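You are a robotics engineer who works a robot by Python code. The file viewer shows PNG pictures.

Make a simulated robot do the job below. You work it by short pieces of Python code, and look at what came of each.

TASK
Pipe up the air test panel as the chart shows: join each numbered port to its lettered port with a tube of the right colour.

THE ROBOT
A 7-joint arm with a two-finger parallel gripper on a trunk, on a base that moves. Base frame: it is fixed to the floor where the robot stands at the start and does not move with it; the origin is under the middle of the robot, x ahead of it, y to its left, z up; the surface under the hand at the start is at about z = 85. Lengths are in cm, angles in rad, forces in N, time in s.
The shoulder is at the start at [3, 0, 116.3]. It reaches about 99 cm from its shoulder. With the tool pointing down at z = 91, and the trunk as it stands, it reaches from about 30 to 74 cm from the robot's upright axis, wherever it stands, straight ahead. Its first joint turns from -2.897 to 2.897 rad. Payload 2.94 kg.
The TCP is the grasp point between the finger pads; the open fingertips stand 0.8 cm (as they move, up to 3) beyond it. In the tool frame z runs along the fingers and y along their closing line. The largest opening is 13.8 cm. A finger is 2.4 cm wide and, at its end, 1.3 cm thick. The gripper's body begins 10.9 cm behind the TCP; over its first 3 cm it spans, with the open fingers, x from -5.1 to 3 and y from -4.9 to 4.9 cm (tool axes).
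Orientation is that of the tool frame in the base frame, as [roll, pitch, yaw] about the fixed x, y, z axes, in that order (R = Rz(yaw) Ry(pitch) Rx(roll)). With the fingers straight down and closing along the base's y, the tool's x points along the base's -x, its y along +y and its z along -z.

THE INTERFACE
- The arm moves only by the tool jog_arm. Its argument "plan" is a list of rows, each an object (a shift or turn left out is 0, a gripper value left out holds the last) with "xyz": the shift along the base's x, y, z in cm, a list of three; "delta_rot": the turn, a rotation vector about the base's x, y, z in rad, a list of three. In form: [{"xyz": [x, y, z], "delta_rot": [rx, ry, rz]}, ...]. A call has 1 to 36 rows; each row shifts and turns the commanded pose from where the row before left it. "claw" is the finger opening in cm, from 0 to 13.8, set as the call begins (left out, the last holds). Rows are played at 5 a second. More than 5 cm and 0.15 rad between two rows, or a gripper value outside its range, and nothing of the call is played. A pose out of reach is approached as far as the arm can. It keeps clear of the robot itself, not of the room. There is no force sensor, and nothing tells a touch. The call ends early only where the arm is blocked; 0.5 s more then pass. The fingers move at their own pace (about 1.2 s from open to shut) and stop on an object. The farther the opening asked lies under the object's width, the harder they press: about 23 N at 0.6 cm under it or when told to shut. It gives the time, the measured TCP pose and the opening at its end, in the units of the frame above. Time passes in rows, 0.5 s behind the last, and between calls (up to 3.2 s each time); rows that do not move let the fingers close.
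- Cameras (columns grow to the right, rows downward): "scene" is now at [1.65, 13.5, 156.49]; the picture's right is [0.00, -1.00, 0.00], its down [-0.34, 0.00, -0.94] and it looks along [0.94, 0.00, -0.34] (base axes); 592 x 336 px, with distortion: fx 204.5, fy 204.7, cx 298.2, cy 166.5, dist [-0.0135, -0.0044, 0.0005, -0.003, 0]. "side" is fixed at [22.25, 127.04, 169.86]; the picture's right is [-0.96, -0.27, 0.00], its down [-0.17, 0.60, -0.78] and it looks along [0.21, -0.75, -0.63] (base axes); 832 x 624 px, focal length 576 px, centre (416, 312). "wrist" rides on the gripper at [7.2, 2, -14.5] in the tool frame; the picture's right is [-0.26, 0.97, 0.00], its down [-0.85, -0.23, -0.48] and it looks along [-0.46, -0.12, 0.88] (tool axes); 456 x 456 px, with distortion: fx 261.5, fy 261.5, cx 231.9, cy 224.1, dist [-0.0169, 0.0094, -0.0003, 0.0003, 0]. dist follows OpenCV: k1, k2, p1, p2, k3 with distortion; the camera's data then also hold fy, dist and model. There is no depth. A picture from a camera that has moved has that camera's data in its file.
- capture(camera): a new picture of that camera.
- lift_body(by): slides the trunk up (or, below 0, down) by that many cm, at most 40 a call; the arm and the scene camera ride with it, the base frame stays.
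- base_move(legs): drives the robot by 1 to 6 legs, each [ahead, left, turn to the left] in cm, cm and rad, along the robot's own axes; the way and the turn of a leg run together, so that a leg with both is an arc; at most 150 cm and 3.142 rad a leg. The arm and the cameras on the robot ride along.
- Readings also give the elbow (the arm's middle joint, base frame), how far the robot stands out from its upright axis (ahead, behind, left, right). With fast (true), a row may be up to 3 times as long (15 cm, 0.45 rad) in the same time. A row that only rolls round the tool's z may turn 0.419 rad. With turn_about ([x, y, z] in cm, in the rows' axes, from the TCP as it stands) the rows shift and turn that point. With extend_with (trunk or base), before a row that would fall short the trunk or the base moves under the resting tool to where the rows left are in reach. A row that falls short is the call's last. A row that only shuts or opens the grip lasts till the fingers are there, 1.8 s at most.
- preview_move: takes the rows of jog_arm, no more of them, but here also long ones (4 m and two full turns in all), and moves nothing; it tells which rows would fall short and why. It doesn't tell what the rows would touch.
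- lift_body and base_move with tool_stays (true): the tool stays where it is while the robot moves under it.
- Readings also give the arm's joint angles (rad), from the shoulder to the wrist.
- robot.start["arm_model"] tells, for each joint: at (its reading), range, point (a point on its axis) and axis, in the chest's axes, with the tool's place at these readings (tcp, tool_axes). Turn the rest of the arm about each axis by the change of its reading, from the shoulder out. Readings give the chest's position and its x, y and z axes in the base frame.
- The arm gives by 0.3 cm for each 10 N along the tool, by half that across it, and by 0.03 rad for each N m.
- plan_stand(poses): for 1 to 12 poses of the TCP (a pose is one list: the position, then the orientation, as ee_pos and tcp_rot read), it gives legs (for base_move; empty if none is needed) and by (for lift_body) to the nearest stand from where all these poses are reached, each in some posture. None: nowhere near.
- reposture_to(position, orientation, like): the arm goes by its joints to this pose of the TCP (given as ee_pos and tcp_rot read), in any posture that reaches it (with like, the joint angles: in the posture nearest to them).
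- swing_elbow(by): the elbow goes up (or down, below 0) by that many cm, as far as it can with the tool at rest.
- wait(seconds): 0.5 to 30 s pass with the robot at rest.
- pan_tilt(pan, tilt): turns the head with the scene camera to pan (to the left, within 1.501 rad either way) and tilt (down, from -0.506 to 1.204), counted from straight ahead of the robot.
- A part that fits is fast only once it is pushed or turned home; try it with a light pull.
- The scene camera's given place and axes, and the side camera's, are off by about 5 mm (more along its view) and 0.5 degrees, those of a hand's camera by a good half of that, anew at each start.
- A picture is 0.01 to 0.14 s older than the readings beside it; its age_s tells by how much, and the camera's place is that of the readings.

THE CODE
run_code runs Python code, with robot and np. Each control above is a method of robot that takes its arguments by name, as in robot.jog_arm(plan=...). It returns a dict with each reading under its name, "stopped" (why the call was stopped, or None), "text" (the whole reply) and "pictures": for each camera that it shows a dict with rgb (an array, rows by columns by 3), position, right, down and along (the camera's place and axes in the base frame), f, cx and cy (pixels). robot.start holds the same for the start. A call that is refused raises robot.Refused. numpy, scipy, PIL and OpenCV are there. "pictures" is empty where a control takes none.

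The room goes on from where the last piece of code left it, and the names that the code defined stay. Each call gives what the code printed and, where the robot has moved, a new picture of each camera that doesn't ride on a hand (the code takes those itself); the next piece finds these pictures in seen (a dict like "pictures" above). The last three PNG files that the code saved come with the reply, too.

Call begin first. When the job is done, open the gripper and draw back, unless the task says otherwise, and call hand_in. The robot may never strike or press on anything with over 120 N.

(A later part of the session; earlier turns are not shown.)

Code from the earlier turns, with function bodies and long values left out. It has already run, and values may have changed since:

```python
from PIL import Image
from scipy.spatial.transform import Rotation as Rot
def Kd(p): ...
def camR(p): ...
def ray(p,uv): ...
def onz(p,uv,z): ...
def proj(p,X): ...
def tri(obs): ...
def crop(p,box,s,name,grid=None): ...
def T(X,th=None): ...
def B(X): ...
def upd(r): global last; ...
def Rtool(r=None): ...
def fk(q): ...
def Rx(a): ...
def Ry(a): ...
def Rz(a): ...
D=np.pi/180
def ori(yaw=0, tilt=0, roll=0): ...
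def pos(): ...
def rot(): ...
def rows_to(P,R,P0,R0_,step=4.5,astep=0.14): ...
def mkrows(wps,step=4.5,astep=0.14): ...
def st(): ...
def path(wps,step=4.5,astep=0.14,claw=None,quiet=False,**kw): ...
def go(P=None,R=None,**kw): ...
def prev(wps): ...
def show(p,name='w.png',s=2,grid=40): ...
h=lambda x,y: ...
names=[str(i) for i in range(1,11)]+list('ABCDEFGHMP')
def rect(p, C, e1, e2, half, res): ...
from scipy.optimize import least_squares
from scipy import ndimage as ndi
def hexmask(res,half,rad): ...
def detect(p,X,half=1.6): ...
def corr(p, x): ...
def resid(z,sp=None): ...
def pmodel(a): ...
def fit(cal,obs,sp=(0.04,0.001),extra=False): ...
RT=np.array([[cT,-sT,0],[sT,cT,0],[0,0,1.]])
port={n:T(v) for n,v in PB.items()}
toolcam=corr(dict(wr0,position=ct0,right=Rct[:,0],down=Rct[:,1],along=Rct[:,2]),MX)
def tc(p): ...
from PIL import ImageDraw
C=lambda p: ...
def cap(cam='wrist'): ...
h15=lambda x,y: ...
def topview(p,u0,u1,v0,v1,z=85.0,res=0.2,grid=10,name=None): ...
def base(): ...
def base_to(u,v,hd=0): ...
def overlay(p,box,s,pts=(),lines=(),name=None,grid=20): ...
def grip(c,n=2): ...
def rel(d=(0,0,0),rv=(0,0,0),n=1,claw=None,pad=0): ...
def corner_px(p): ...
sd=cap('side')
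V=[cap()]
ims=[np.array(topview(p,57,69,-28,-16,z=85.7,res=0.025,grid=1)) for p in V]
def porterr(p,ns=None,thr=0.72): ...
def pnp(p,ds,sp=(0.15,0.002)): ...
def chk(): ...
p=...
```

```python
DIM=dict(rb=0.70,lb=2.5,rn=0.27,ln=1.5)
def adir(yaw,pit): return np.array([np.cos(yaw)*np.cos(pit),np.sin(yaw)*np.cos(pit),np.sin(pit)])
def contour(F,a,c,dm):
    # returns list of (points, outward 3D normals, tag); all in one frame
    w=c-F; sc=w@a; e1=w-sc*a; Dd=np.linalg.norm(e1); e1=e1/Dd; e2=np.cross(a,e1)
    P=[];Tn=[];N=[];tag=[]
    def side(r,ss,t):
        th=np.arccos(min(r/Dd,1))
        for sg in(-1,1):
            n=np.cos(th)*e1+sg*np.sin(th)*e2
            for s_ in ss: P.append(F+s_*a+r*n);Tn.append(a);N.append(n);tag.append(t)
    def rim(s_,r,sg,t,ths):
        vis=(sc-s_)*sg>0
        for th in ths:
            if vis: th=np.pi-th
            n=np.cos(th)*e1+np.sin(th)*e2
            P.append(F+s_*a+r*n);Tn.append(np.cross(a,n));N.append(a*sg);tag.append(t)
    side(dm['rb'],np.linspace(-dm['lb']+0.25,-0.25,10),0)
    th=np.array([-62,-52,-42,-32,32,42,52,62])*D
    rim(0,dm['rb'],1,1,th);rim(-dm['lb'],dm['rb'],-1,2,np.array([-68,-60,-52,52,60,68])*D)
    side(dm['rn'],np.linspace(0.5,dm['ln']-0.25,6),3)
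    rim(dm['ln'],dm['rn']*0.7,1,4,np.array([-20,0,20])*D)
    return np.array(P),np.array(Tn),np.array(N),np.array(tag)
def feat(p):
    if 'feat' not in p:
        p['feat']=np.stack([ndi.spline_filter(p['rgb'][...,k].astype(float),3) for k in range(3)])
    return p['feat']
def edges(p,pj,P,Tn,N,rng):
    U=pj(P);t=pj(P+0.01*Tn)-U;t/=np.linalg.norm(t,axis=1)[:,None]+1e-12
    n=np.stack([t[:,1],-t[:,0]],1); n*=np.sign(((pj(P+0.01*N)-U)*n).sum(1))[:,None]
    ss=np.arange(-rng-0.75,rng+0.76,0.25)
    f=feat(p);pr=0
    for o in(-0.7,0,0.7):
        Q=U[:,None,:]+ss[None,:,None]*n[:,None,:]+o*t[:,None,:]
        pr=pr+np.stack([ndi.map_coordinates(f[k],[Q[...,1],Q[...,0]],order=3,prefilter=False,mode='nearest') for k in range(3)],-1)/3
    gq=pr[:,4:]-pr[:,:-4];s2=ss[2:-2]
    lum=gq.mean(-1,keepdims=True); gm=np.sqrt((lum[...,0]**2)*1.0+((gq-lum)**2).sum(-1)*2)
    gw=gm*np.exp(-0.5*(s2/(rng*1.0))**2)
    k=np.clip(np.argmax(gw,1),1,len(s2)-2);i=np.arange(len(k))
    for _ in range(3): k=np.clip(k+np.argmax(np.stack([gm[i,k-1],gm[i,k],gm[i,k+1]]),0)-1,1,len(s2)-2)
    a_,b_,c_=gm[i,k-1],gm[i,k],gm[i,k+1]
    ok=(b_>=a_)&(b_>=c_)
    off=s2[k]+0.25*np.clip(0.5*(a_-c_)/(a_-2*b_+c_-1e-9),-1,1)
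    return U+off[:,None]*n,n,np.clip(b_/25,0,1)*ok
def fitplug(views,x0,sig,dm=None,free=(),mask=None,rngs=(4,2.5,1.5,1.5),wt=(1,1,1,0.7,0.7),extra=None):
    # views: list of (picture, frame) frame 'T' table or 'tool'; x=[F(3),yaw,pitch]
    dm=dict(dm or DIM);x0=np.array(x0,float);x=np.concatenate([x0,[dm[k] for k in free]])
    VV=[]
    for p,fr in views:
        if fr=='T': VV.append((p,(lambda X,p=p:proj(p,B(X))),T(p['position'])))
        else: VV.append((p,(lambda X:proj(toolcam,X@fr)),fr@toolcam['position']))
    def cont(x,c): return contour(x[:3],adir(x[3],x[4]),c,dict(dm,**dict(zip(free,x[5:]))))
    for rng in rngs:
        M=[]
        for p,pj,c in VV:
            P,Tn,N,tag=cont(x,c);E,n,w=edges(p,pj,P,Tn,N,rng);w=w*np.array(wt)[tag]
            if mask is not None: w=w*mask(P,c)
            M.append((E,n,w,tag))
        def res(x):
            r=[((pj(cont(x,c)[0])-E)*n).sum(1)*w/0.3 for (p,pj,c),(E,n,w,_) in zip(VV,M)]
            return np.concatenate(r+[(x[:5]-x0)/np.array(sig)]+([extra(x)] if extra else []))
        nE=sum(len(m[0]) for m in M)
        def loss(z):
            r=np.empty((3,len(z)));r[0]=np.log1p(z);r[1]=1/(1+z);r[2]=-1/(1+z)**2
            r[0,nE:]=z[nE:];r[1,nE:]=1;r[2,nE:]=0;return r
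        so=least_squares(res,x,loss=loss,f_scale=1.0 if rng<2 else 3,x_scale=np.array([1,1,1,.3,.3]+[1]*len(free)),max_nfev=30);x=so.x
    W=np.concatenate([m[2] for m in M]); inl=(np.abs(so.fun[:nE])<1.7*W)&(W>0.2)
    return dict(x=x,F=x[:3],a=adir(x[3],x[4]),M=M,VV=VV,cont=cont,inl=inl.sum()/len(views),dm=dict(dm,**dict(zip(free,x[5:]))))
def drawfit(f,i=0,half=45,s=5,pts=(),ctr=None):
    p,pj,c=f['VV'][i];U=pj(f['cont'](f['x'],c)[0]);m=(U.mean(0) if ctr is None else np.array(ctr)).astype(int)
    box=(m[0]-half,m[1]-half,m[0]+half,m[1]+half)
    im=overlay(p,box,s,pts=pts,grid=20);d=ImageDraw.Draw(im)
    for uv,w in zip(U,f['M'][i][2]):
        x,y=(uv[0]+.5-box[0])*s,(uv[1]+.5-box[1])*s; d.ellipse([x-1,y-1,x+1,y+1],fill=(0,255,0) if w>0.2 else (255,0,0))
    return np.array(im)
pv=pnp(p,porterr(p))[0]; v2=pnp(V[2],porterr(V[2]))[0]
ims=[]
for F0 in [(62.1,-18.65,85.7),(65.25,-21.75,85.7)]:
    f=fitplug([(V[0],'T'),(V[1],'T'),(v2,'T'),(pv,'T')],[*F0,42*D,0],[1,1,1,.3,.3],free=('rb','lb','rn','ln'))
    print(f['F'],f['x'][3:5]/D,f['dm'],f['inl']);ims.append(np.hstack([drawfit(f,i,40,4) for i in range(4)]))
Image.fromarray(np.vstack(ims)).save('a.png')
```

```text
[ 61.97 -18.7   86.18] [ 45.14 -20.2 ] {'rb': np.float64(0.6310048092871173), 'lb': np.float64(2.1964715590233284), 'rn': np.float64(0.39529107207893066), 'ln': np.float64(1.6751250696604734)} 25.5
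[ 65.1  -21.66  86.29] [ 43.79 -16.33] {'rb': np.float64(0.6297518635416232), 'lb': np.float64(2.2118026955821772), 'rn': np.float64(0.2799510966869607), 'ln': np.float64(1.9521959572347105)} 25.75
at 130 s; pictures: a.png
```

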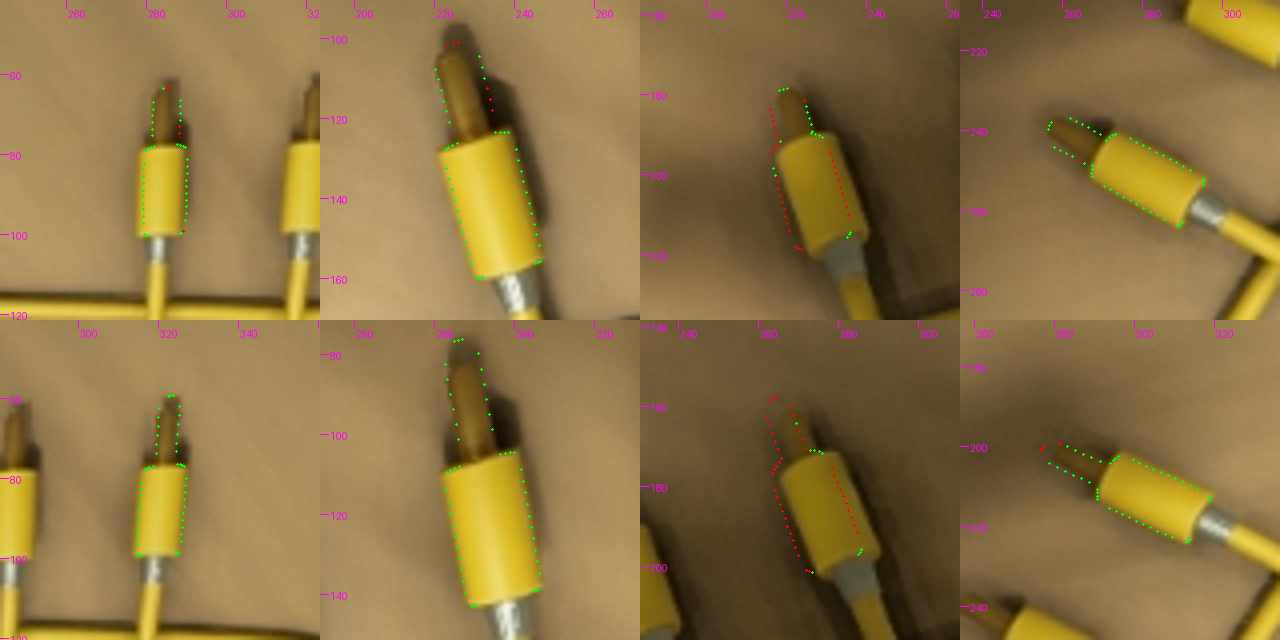

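```python
for F0 in [(62.1,-18.65,85.7),(65.25,-21.75,85.7)]:
  ims=[]
  for p_ in [V[0],V[1],v2,pv]:
    f=fitplug([(p_,'T')],[*F0,42*D,0],[1,1,.001,.3,.01],free=('rb','lb'),wt=(1,1,1,0,0))
    print(f['F'],f['x'][3:5]/D,f['x'][5:],f['inl']);ims.append(drawfit(f,0,40,4))
Image.fromarray(np.hstack(ims)).save('a.png')
f=fitplug([(v2,'T'),(pv,'T')],[65.25,-21.75,85.7,42*D,0],[1,1,1,.3,.3],free=('rb','lb'),wt=(1,1,1,0,0),rngs=(3,2,1.5));print(f['F'],f['x'][3:5]/D,f['x'][5:],f['inl'])
f=fitplug([(v2,'T'),(pv,'T')],[62.1,-18.65,85.7,42*D,0],[1,1,1,.3,.3],free=('rb','lb'),wt=(1,1,1,0,0),rngs=(3,2,1.5));print(f['F'],f['x'][3:5]/D,f['x'][5:],f['inl'])
for z in np.arange(84.6,85.6,0.1):
    A=[]
    for p_ in (v2,pv):
        im=rect(p_,(69,-20,z),(0,-1,0),(-1,0,0),(8,2),0.05).astype(float).mean(2); im=ndi.gaussian_filter(im,1.5)-ndi.gaussian_filter(im,8);A.append(im.ravel())
    print('%.1f %.3f'%(z,np.corrcoef(A)[0,1]),end='; ')
```

```text
[ 62.04 -18.56  85.7 ] [47.16 -0.03] [0.64 2.39] 34.0
[ 61.89 -18.68  85.7 ] [46.54 -0.02] [0.68 2.26] 32.0
[ 62.21 -18.62  85.7 ] [46.81 -0.06] [0.7  2.33] 34.0
[ 62.19 -18.57  85.7 ] [47.74 -0.02] [0.65 2.39] 34.0
[ 65.27 -21.65  85.7 ] [47.97  0.02] [0.63 2.41] 34.0
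[ 65.13 -21.77  85.7 ] [47.04 -0.02] [0.66 2.29] 34.0
[ 65.43 -21.71  85.7 ] [47.17 -0.07] [0.7  4.14] 23.0
[ 65.43 -21.68  85.7 ] [47.91 -0.04] [0.64 2.4 ] 34.0
[ 65.41 -21.74  85.68] [46.26 -6.22] [0.68 1.78] 24.0
code32:9: RuntimeWarning: invalid value encountered in arccos
  th=np.arccos(min(r/Dd,1))
[ 62.18 -18.62  85.65] [48.99 -5.15] [0.68 0.77] 25.5
84.6 0.323; 84.7 0.315; 84.8 0.307; 84.9 0.299; 85.0 0.291; 85.1 0.284; 85.2 0.276; 85.3 0.268; 85.4 0.261; 85.5 0.255;
at 130 s; pictures: a.png
```

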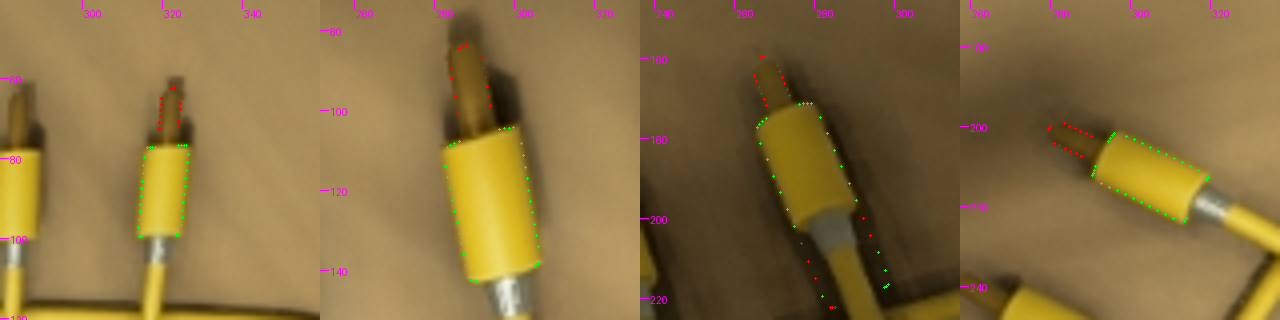

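```python
DIM=dict(rb=0.68,lb=2.4,rn=0.27,ln=1.5)
ZT=84.97; TILT=45; TIP=2.95
def Rplug(yaw,pit): return Rz(yaw)@Ry(-pit)
def grasp_pose(F,yaw,pit=0,tilt=None,fwd=3.05,clear=0.1):
    tilt=TILT if tilt is None else tilt
    Rp=Rplug(yaw,pit); R=Rp@ori(0,tilt,180)
    P=np.array(F,float)-Rp@np.array([fwd,0,-2.0])
    low=min((P+R@np.array([x,0,TIP]))[2] for x in(-1.2,1.2))
    P=P+Rp[:,2]*(ZT+clear-low)/Rp[2,2]
    return P,R
P,R=grasp_pose((62.1,-18.65,85.63),47.5*D,-5*D);print(P)
prev([(P+[0,0,3],R),(P,R)])
go(P+[0,0,3],R,claw=3.2);upd(robot.wait(seconds=0.5));st()
p=cap()
f=fitplug([(p,'T')],[62.1,-18.65,85.65,47.5*D,-5*D],[.5,.5,.02,.2,.02],wt=(1,1,1,0,0));print(f['F'],f['x'][3:5]/D,f['inl'])
Image.fromarray(np.hstack([p['rgb'][:450,:450],drawfit(f)])).save('a.png')
```

```text
[ 60.18 -20.75  88.1 ]
every row is in reach
err 0.29 0.003 t 131.8 pos [ 59.97 -20.56  91.19] z [ 0.44  0.47 -0.76] x [0.52 0.57 0.64] grip 3.12 q [ 0.54  0.95 -0.01  1.71  1.22  0.75  0.72] elbow [ 32.24 -23.81 141.48]
t 132.3 pos [ 59.99 -20.53  91.17] z [ 0.43  0.48 -0.76] x [0.52 0.56 0.64] grip 3.12 q [ 0.54  0.95 -0.01  1.72  1.22  0.75  0.72] elbow [ 32.24 -23.81 141.48]
[ 62.02 -18.5   85.65] [47.39 -5.05] 34.0
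at 132 s; pictures: scene, side, a.png
```

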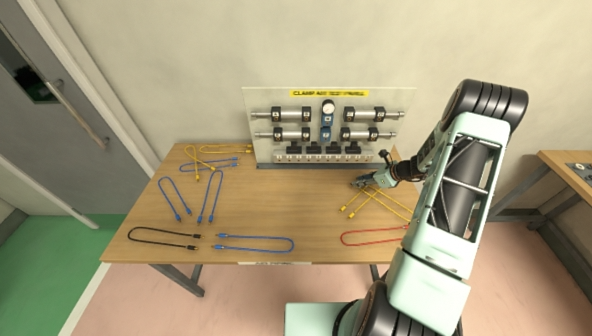

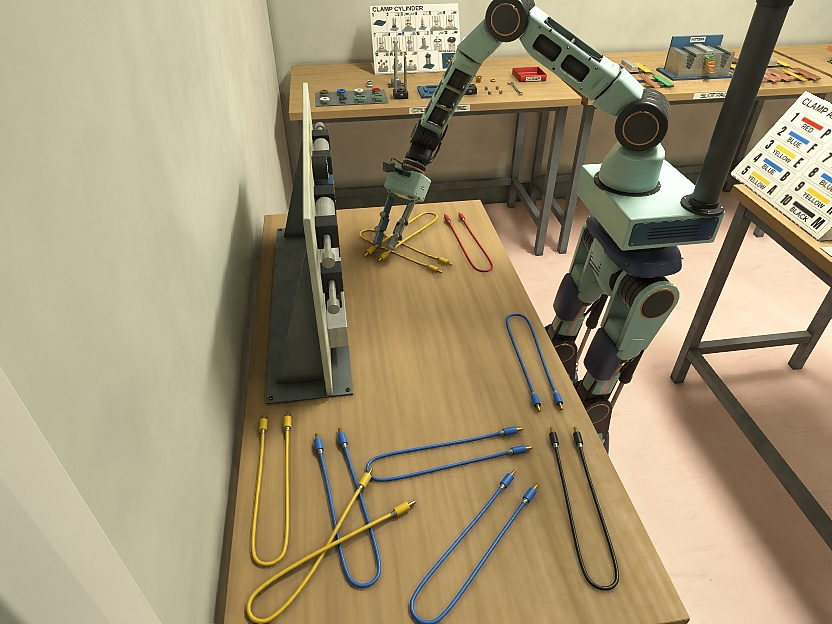

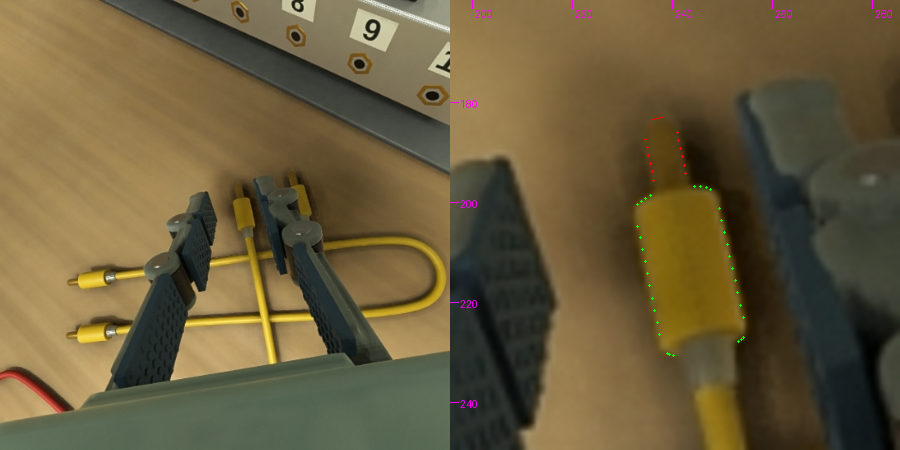

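```python
def tcp_of(p):
    Rt=RT.T@camR(p).T@camR(toolcam); U,_,Vt=np.linalg.svd(Rt);Rt=U@Vt
    return T(p['position'])-Rt@toolcam['position'],Rt
def relto(p,P,R,n=None,pad=1,gain=1.0,claw=None,step=1.0):
    P0,R0_=tcp_of(p);d=(P-P0)*gain;rv=Rot.from_matrix(R@R0_.T).as_rotvec()*gain
    n=n or max(1,int(np.ceil(max(np.linalg.norm(d)/step,np.linalg.norm(rv)/0.1))))
    return rel(d,rv,n=n,pad=pad,claw=claw)
P,R=grasp_pose(f['F'],f['x'][3],f['x'][4]);relto(p,P+[0,0,0.5],R)
p=cap();f=fitplug([(p,'T')],f['x'],[.5,.5,.02,.2,.02],wt=(1,1,1,0,0),rngs=(3,2,1.5));print(f['F'],f['x'][3:5]/D,f['inl'],tcp_of(p)[0],pos())
P,R=grasp_pose(f['F'],f['x'][3],f['x'][4]);relto(p,P,R);print(P)
p=cap();f=fitplug([(p,'T')],f['x'],[.5,.5,.02,.2,.02],wt=(1,1,1,0,0),rngs=(3,2,1.5));print(f['F'],f['x'][3:5]/D,f['inl'],tcp_of(p)[0],pos())
Pt,Rt=tcp_of(p);print('in tool',Rt.T@(f['F']-Pt),Rt.T@f['a'])
i1=drawfit(f)
grip(0,3);st();p2=cap()
i2=np.array(overlay(p2,(195,160,285,250),5))
Image.fromarray(np.hstack([i1,i2])).save('a.png')
```

```text
[ 62.02 -18.65  85.65] [47.48 -5.19] 28.0 [ 60.02 -20.88  88.58] [ 60.14 -20.93  88.6 ]
[ 60.1  -20.75  88.1 ]
[ 62.12 -18.67  85.65] [46.93 -5.52] 28.0 [ 60.16 -20.73  88.03] [ 60.1  -20.69  88.28]
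in tool [0.67 0.04 3.64] [0.71 0.   0.71]
t 135.1 pos [ 60.12 -20.69  88.26] z [ 0.43  0.47 -0.77] x [0.53 0.56 0.64] grip 1.43 q [ 0.55  1.02 -0.    1.68  1.24  0.73  0.69] elbow [ 32.98 -24.24 139.26]
at 135 s; pictures: scene, side, a.png
```

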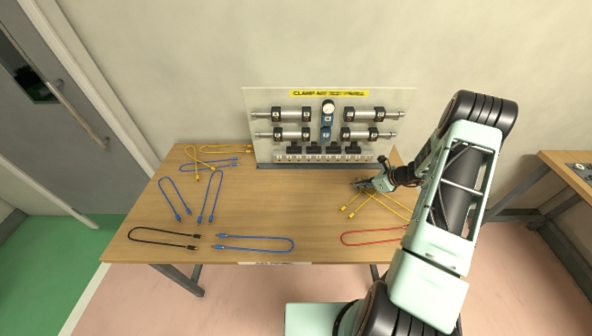

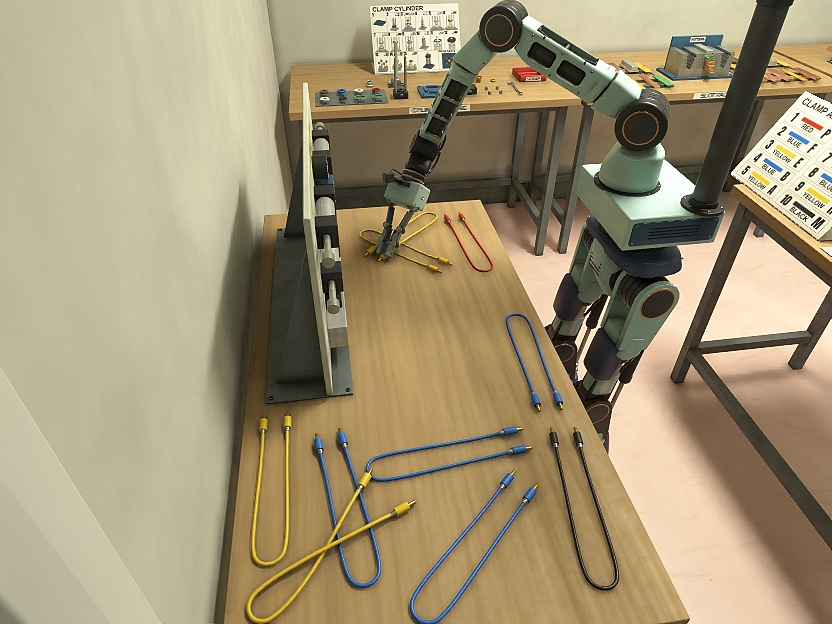

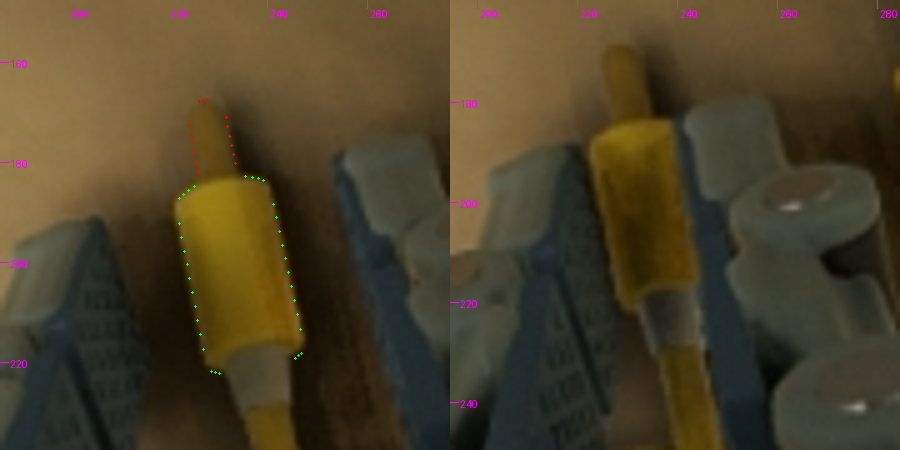

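```python
hold0=np.array([0.67,0.04,3.64])
rel((0,0,3),n=3,pad=1);p3=cap()
rel((0,0,5),n=4,pad=1);p4=cap();st()
sd=cap('side')
Image.fromarray(np.hstack([np.array(overlay(q,(195,160,285,250),5)) for q in(p2,p3,p4)])).save('a.png')
overlay(sd,(330,170,510,300),5,name='b.png')
```

```text
t 137.8 pos [ 60.35 -20.83  96.1 ] z [ 0.43  0.47 -0.77] x [0.52 0.56 0.64] grip 1.43 q [ 0.51  0.84 -0.05  1.74  1.15  0.8   0.84] elbow [ 30.34 -21.74 144.56]
at 138 s; pictures: scene, side, a.png, b.png
```

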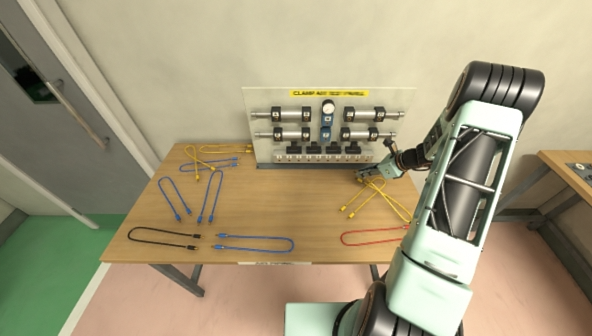

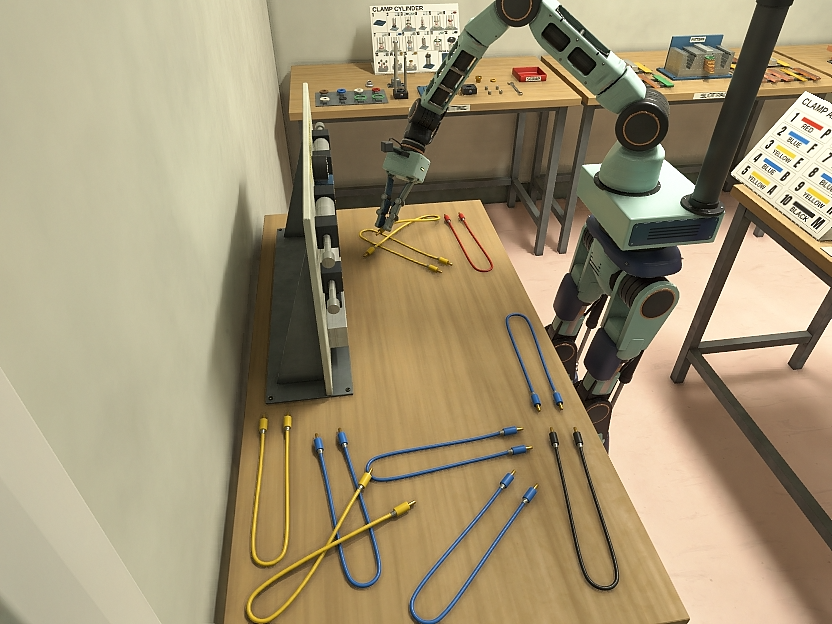

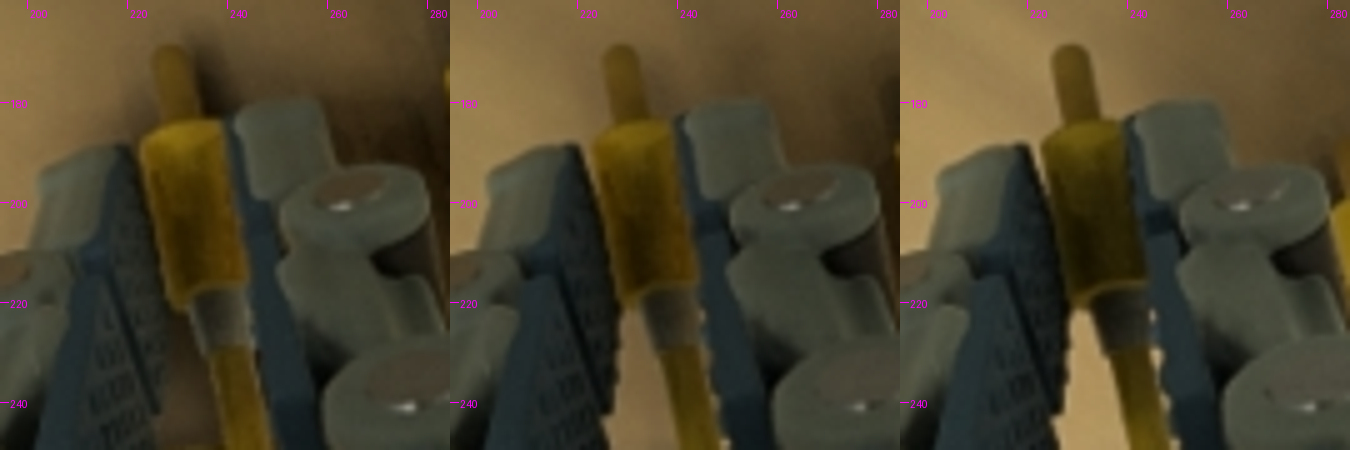

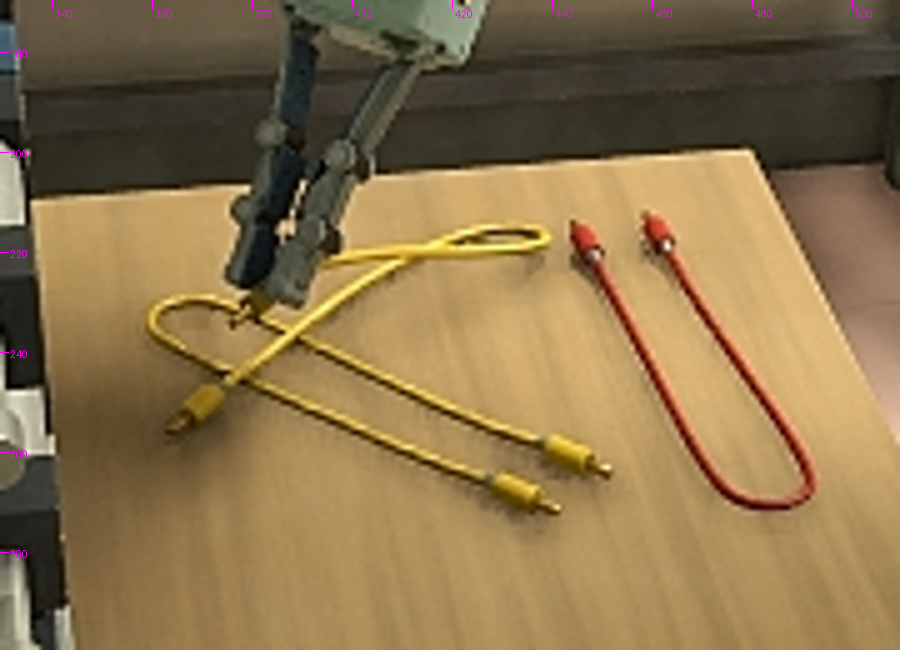

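```python
RI=ori(0,45,180)
prev([((58,-12,98),ori(20,45,180)),((58,2,96),RI)])
path([((58,-12,98),ori(20,45,180)),((58,2,96),RI)],step=2)
p5=cap();sd=cap('side');show(p5)
overlay(sd,(300,170,540,370),4,name='b.png')
```

```text
every row is in reach
err 0.38 0.004 t 140.8 pos [58.33  1.88 96.14] z [ 0.71 -0.   -0.71] x [0.71 0.   0.71] grip 1.43 q [-0.99  0.92 -0.8   2.27  2.85  0.58  0.95] elbow [ 23.68  16.17 143.83]
at 141 s; pictures: scene, side, w.png, b.png
```

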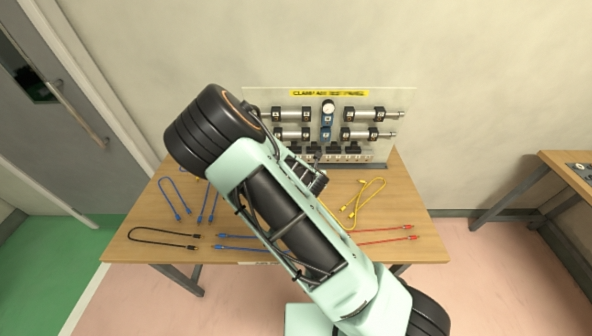

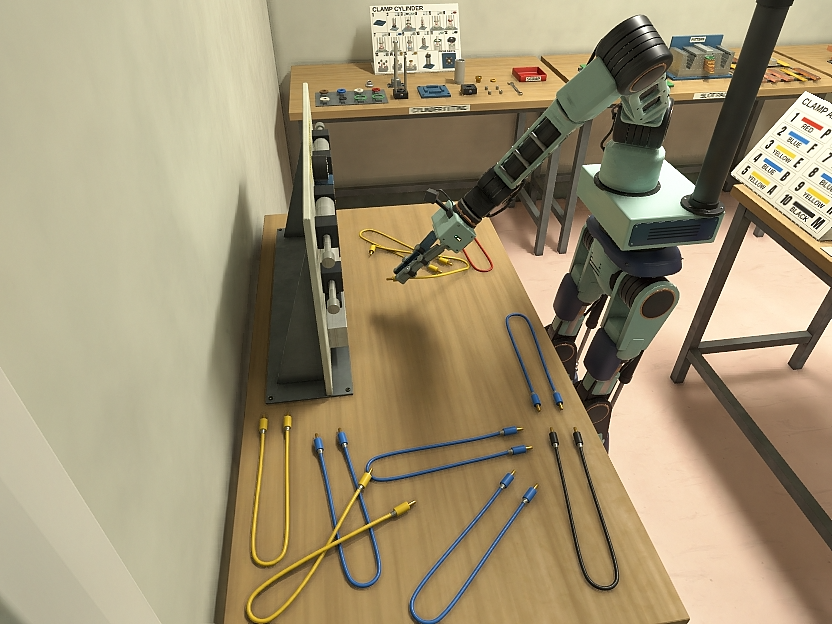

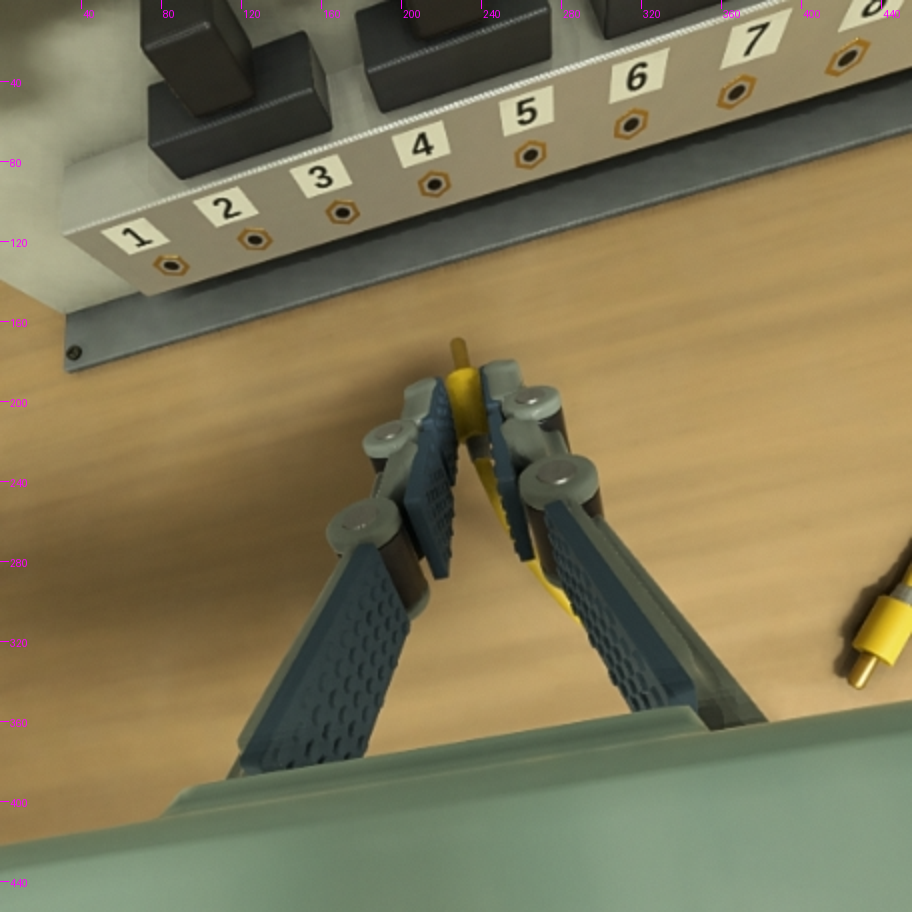

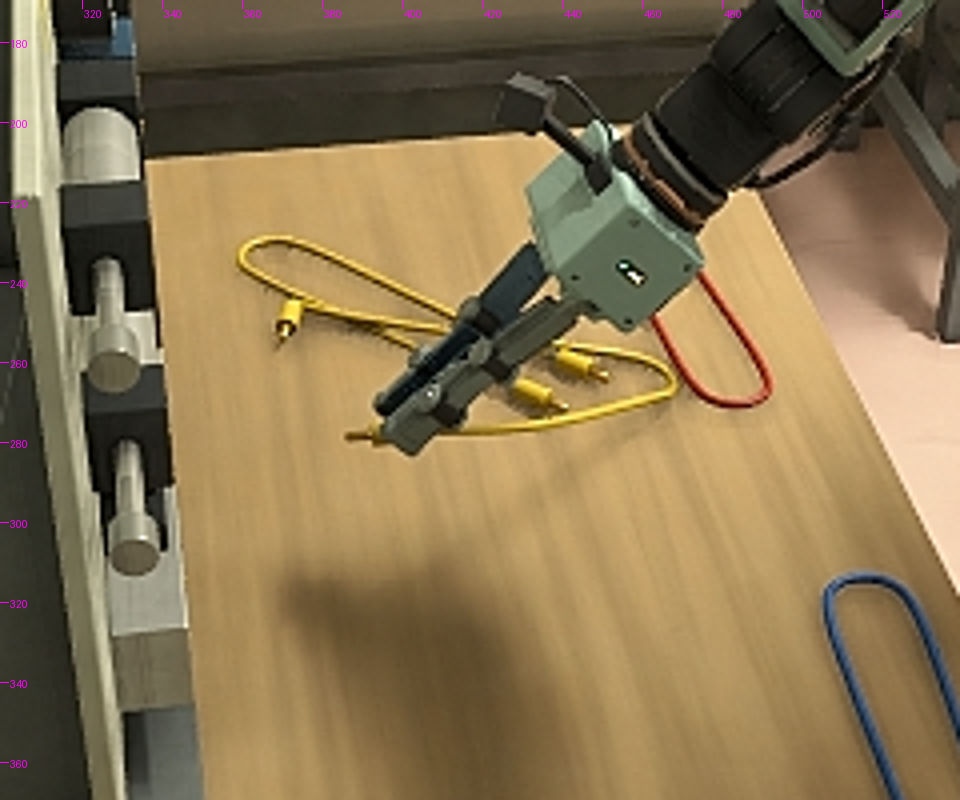

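```python
r=upd(robot.base_move(legs=[[0,18,0]]));print(base())
go((58,4,96),RI,step=2)
upd(robot.pan_tilt(pan=-0.25,tilt=0.8))
sd=cap('side');sc_=cap('scene')
a=np.array(topview(sd,25,80,-45,35,z=85.6,res=0.11));b=np.array(topview(sc_,25,80,-45,35,z=85.6,res=0.11))
Image.fromarray(np.hstack([a,b])).save('a.png')
```

```text
[ 2.06 10.53  0.  ]
err 0.18 0.004 t 145.2 pos [58.11  4.12 95.92] z [ 0.7  -0.   -0.71] x [0.71 0.   0.7 ] grip 1.43 q [-0.66  1.03 -0.95  2.29  2.52  0.95  1.01] elbow [ 31.77  28.16 140.17]
at 146 s; pictures: scene, side, a.png
```

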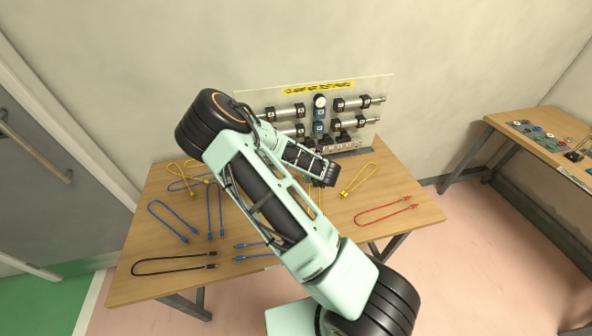

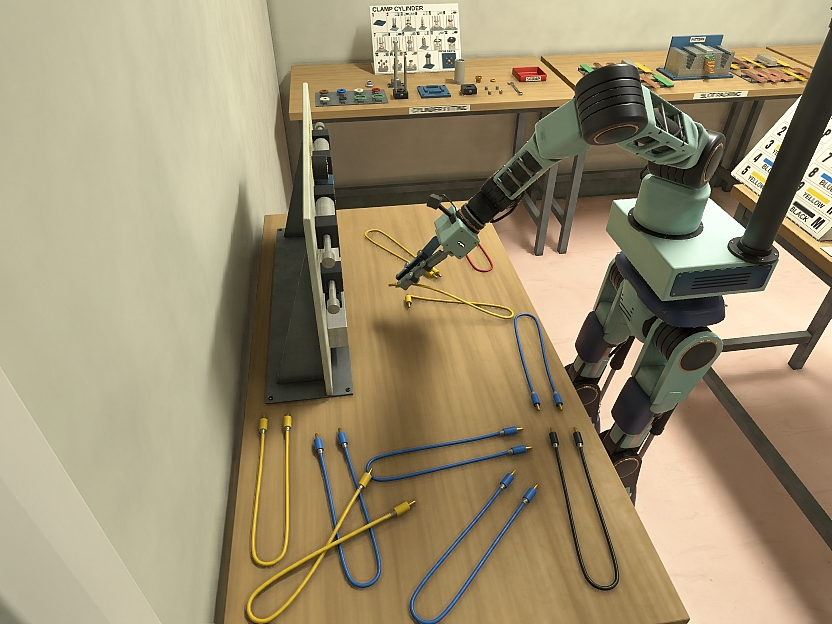

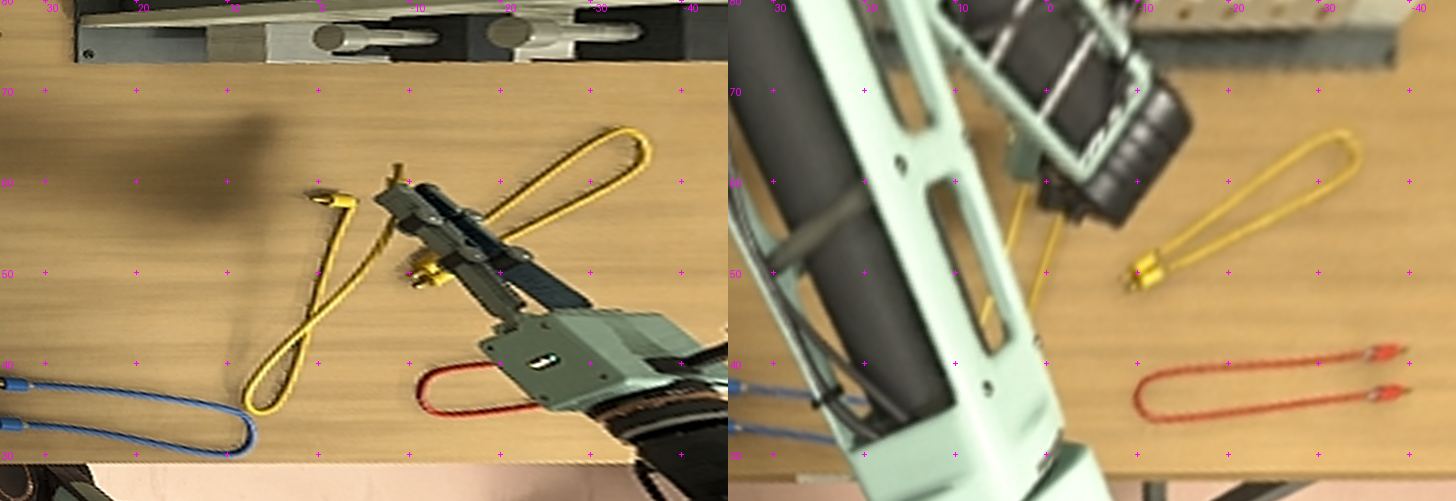

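```python
upd(robot.swing_elbow(by=8));st()
def tool_for(tip,hold,R=None):
    # TCP pose that puts the nose tip at tip
    return np.array(tip,float)-R@hold
tip0=hold0+1.5*np.array([.707,0,.707])
P=tool_for(port['9']-[1.5,0,0],tip0,RI);print(P)
prev([((62,-19,97),RI),(P,RI)])
path([((62,-19,97),RI),(P,RI)],step=2);upd(robot.wait(seconds=0.5))
p=cap();show(p)
```

```text
t 147.7 pos [57.96  4.26 95.93] z [ 0.7  -0.   -0.71] x [0.71 0.   0.7 ] grip 1.43 q [-0.26  0.75 -0.48  2.29  2.69  0.72  0.51] elbow [ 31.76  15.92 147.49]
[ 66.55 -21.21  93.19]
every row is in reach
err 0.15 0.006 t 151.3 pos [ 66.6  -21.36  93.16] z [ 0.71 -0.   -0.7 ] x [ 0.7  -0.    0.71] grip 1.43 q [ 0.32  1.05 -0.46  1.62  1.98  0.74  0.96] elbow [ 35.49  -1.01 138.71]
at 152 s; pictures: scene, side, w.png
```

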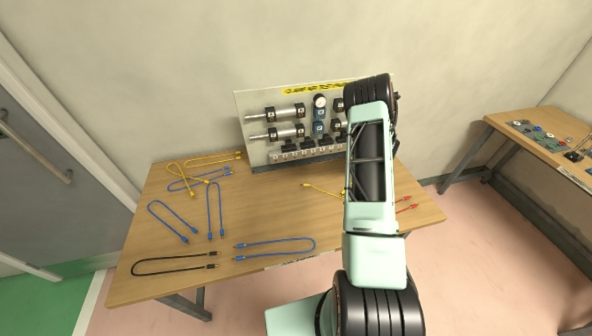

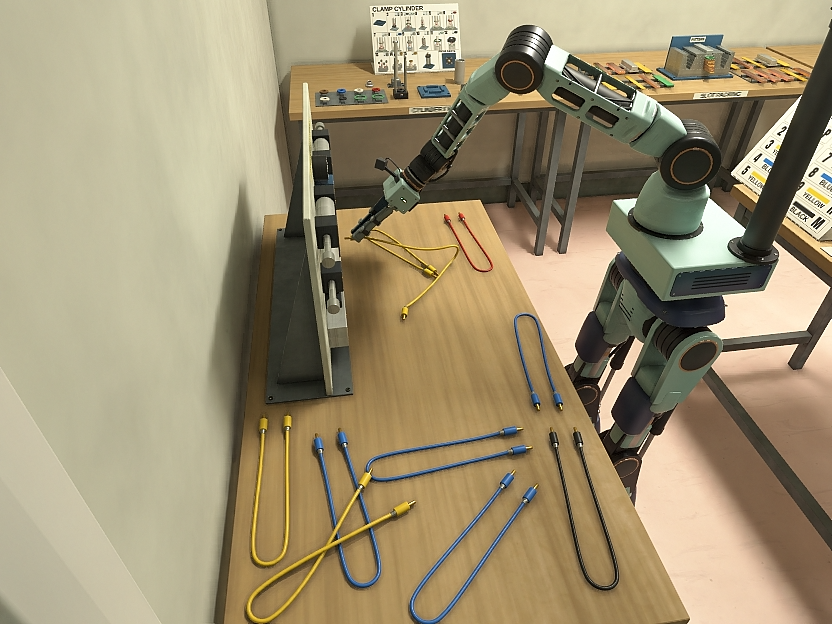

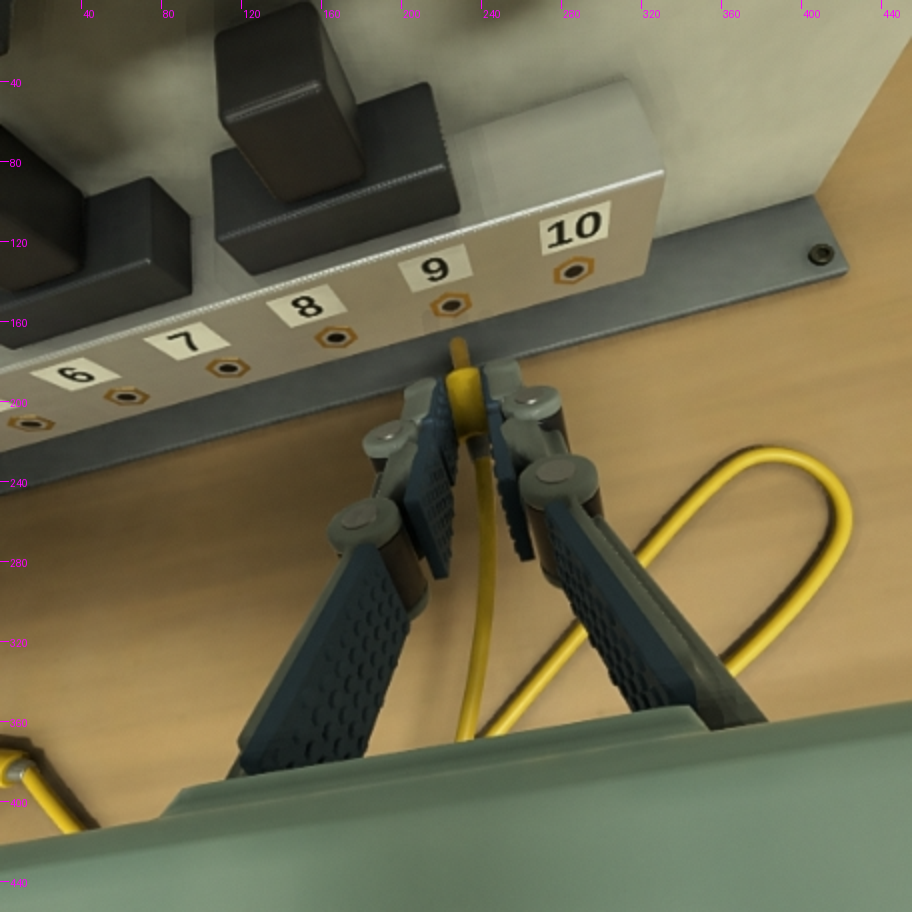

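```python
HF=ori(0,45,180)
def fmask(P,c):
    Pt=P@HF;ct=c@HF;ok=np.ones(len(P))
    for t in np.linspace(0.0,0.5,40):
        Q=Pt+t*(ct-Pt); ok[(Q[:,1]>0.62)&(np.abs(Q[:,0])<1.35)&(Q[:,2]<3.1)]=0
    return ok
def inhand(p,x0,sig=(.2,.04,.08,.02,.04),rngs=(3,2,1.5,1.5),free=(),wt=(1,1,1,1,1)):
    return fitplug([(p,HF)],x0,sig,mask=fmask,rngs=rngs,free=free,wt=wt)
x0=np.array([*(HF@hold0),0,0]);print(x0)
ims=[]
for q in (p4,p5,p):
    fh=inhand(q,x0);print(fh['x'][:3],fh['x'][3:]/D,fh['inl'])
    f2=inhand(q,x0,free=('rn','ln'));print('   ',f2['x'][:3],f2['x'][3:5]/D,f2['x'][5:],f2['inl']);ims.append(drawfit(f2,half=35,s=6))
Image.fromarray(np.hstack(ims)).save('a.png')
def state(p,n,fh,ds=None):
    ds=ds or porterr(p);q,so=pnp(p,ds);P,R=tcp_of(q);Rh=R@HF.T
    tip=P+Rh@(fh['F']+DIM['ln']*fh['a']);a=Rh@fh['a']
    return tip-port[n],a,[d[0] for d in ds],q
print(state(p,'9',fh)[:3])
```

```text
[ 3.05 -0.04 -2.1   0.    0.  ]
Traceback (most recent call last):
  File "code40", line 13, in <module>
    fh=inhand(q,x0);print(fh['x'][:3],fh['x'][3:]/D,fh['inl'])
  File "code40", line 9, in inhand
    return fitplug([(p,HF)],x0,sig,mask=fmask,rngs=rngs,free=free,wt=wt)
  File "code32", line 51, in fitplug
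    if fr=='T': VV.append((p,(lambda X,p=p:proj(p,B(X))),T(p['position'])))
       ^^^^^^^
ValueError: The truth value of an array with more than one element is ambiguous. Use a.any() or a.all()
at 152 s; pictures: none, as the robot has not moved
```

```python
def fitplug(views,x0,sig,dm=None,free=(),mask=None,rngs=(4,2.5,1.5,1.5),wt=(1,1,1,0.7,0.7),extra=None):
    dm=dict(dm or DIM);x0=np.array(x0,float)[:5];x=np.concatenate([x0,[dm[k] for k in free]])
    VV=[]
    for p,fr in views:
        if isinstance(fr,str): VV.append((p,(lambda X,p=p:proj(p,B(X))),T(p['position'])))
        else: VV.append((p,(lambda X,fr=fr:proj(toolcam,X@fr)),fr@toolcam['position']))
    def cont(x,c): return contour(x[:3],adir(x[3],x[4]),c,dict(dm,**dict(zip(free,x[5:]))))
    for rng in rngs:
        M=[]
        for p,pj,c in VV:
            P,Tn,N,tag=cont(x,c);E,n,w=edges(p,pj,P,Tn,N,rng);w=w*np.array(wt)[tag]
            if mask is not None: w=w*mask(P,c)
            M.append((E,n,w,tag))
        def res(x):
            r=[((pj(cont(x,c)[0])-E)*n).sum(1)*w/0.3 for (p,pj,c),(E,n,w,_) in zip(VV,M)]
            return np.concatenate(r+[(x[:5]-x0)/np.array(sig)]+([extra(x)] if extra else []))
        nE=sum(len(m[0]) for m in M)
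        def loss(z):
            r=np.empty((3,len(z)));r[0]=np.log1p(z);r[1]=1/(1+z);r[2]=-1/(1+z)**2
            r[0,nE:]=z[nE:];r[1,nE:]=1;r[2,nE:]=0;return r
        so=least_squares(res,x,loss=loss,f_scale=1.0 if rng<2 else 3,x_scale=np.array([1,1,1,.3,.3]+[1]*len(free)),max_nfev=30);x=so.x
    W=np.concatenate([m[2] for m in M]); inl=(np.abs(so.fun[:nE])<1.7*W)&(W>0.2)
    return dict(x=x,F=x[:3],a=adir(x[3],x[4]),M=M,VV=VV,cont=cont,inl=inl.sum()/len(views),dm=dict(dm,**dict(zip(free,x[5:]))))
ims=[]
for q in (p4,p5,p):
    fh=inhand(q,x0);print(fh['x'][:3],fh['x'][3:]/D,fh['inl'])
    f2=inhand(q,x0,free=('rn','ln'));print('   ',f2['x'][:3],f2['x'][3:5]/D,f2['x'][5:],f2['inl']);ims.append(drawfit(f2,half=35,s=6))
Image.fromarray(np.hstack(ims)).save('a.png')
def state(p,n,fh,ds=None):
    ds=ds or porterr(p);q,so=pnp(p,ds);P,R=tcp_of(q);Rh=R@HF.T
    tip=P+Rh@(fh['F']+DIM['ln']*fh['a']);a=Rh@fh['a']
    return tip-port[n],a,[d[0] for d in ds],q
print(state(p,'9',fh)[:3])
```

```text
[ 2.99 -0.07 -2.12] [-0.25 -1.43] 27.0
    [ 3.01 -0.07 -2.14] [-0.42 -0.4 ] [0.28 1.47] 27.0
[ 2.98 -0.07 -2.13] [-0.21  0.33] 29.0
    [ 2.98 -0.07 -2.14] [-0.12  0.  ] [0.28 1.51] 29.0
[ 2.99 -0.06 -2.11] [ 0.48 -0.55] 26.0
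    [ 3.01 -0.06 -2.13] [ 0.13 -0.01] [0.3  1.47] 30.0
(array([-1.47,  0.09,  0.02]), array([ 1.  ,  0.01, -0.  ]), ['5', '6', '7', '8', '9', '10'])
at 152 s; pictures: a.png
```

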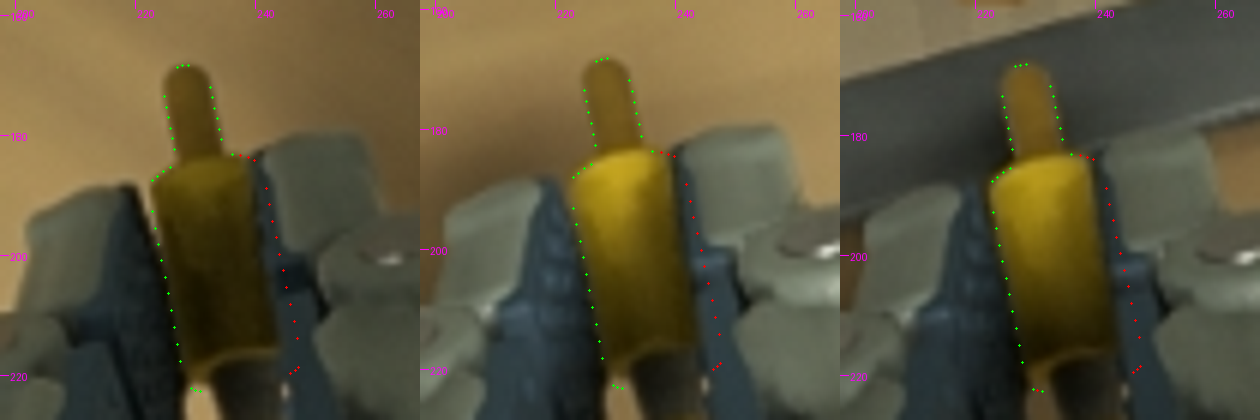

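```python
used=set()
def meas(n,fh,excl=True,p=None):
    p=p or cap()
    ns=[m for m in names if m not in used and not(excl and m==n)]
    e,a,dn,q=state(p,n,fh,porterr(p,ns))
    return e,a,dn,q,p
def tile(p,box=(200,135,270,225),s=4,pts=()): return np.array(overlay(p,box,s,pts=pts,grid=None))
fh=inhand(p,[3.0,-0.07,-2.13,0,0]);tl=[]
e,a,dn,q,p=meas('9',fh,False,p)
for tgt in [-0.8,-0.5,-0.2,0.1,0.4]:
    d=np.array([tgt,0,0])-e; rel(d,pad=1)
    e,a,dn,q,p=meas('9',fh);print(tgt,e,a,dn,pos());tl.append(tile(p,pts=[proj(q,B(port['9']))]))
Image.fromarray(np.hstack(tl)).save('a.png')
```

```text
-0.8 [-0.77  0.02  0.04] [ 1.  0. -0.] ['5', '6', '7', '8', '10'] [ 67.19 -21.22  93.18]
-0.5 [-0.51 -0.05  0.01] [ 1.    0.01 -0.  ] ['5', '6', '7', '8', '10'] [ 67.55 -21.32  93.2 ]
-0.2 [-0.17  0.07 -0.01] [ 1.    0.   -0.01] ['5', '6', '7', '8', '10'] [ 67.91 -21.2   93.17]
0.1 [ 0.11 -0.02  0.14] [ 1.  0. -0.] ['5', '6', '7', '8', '10'] [ 68.14 -21.35  93.31]
0.4 [ 0.33 -0.01 -0.04] [ 1.  0. -0.] ['5', '6', '7', '8', '10'] [ 68.34 -21.36  93.14]
at 155 s; pictures: scene, side, a.png
```

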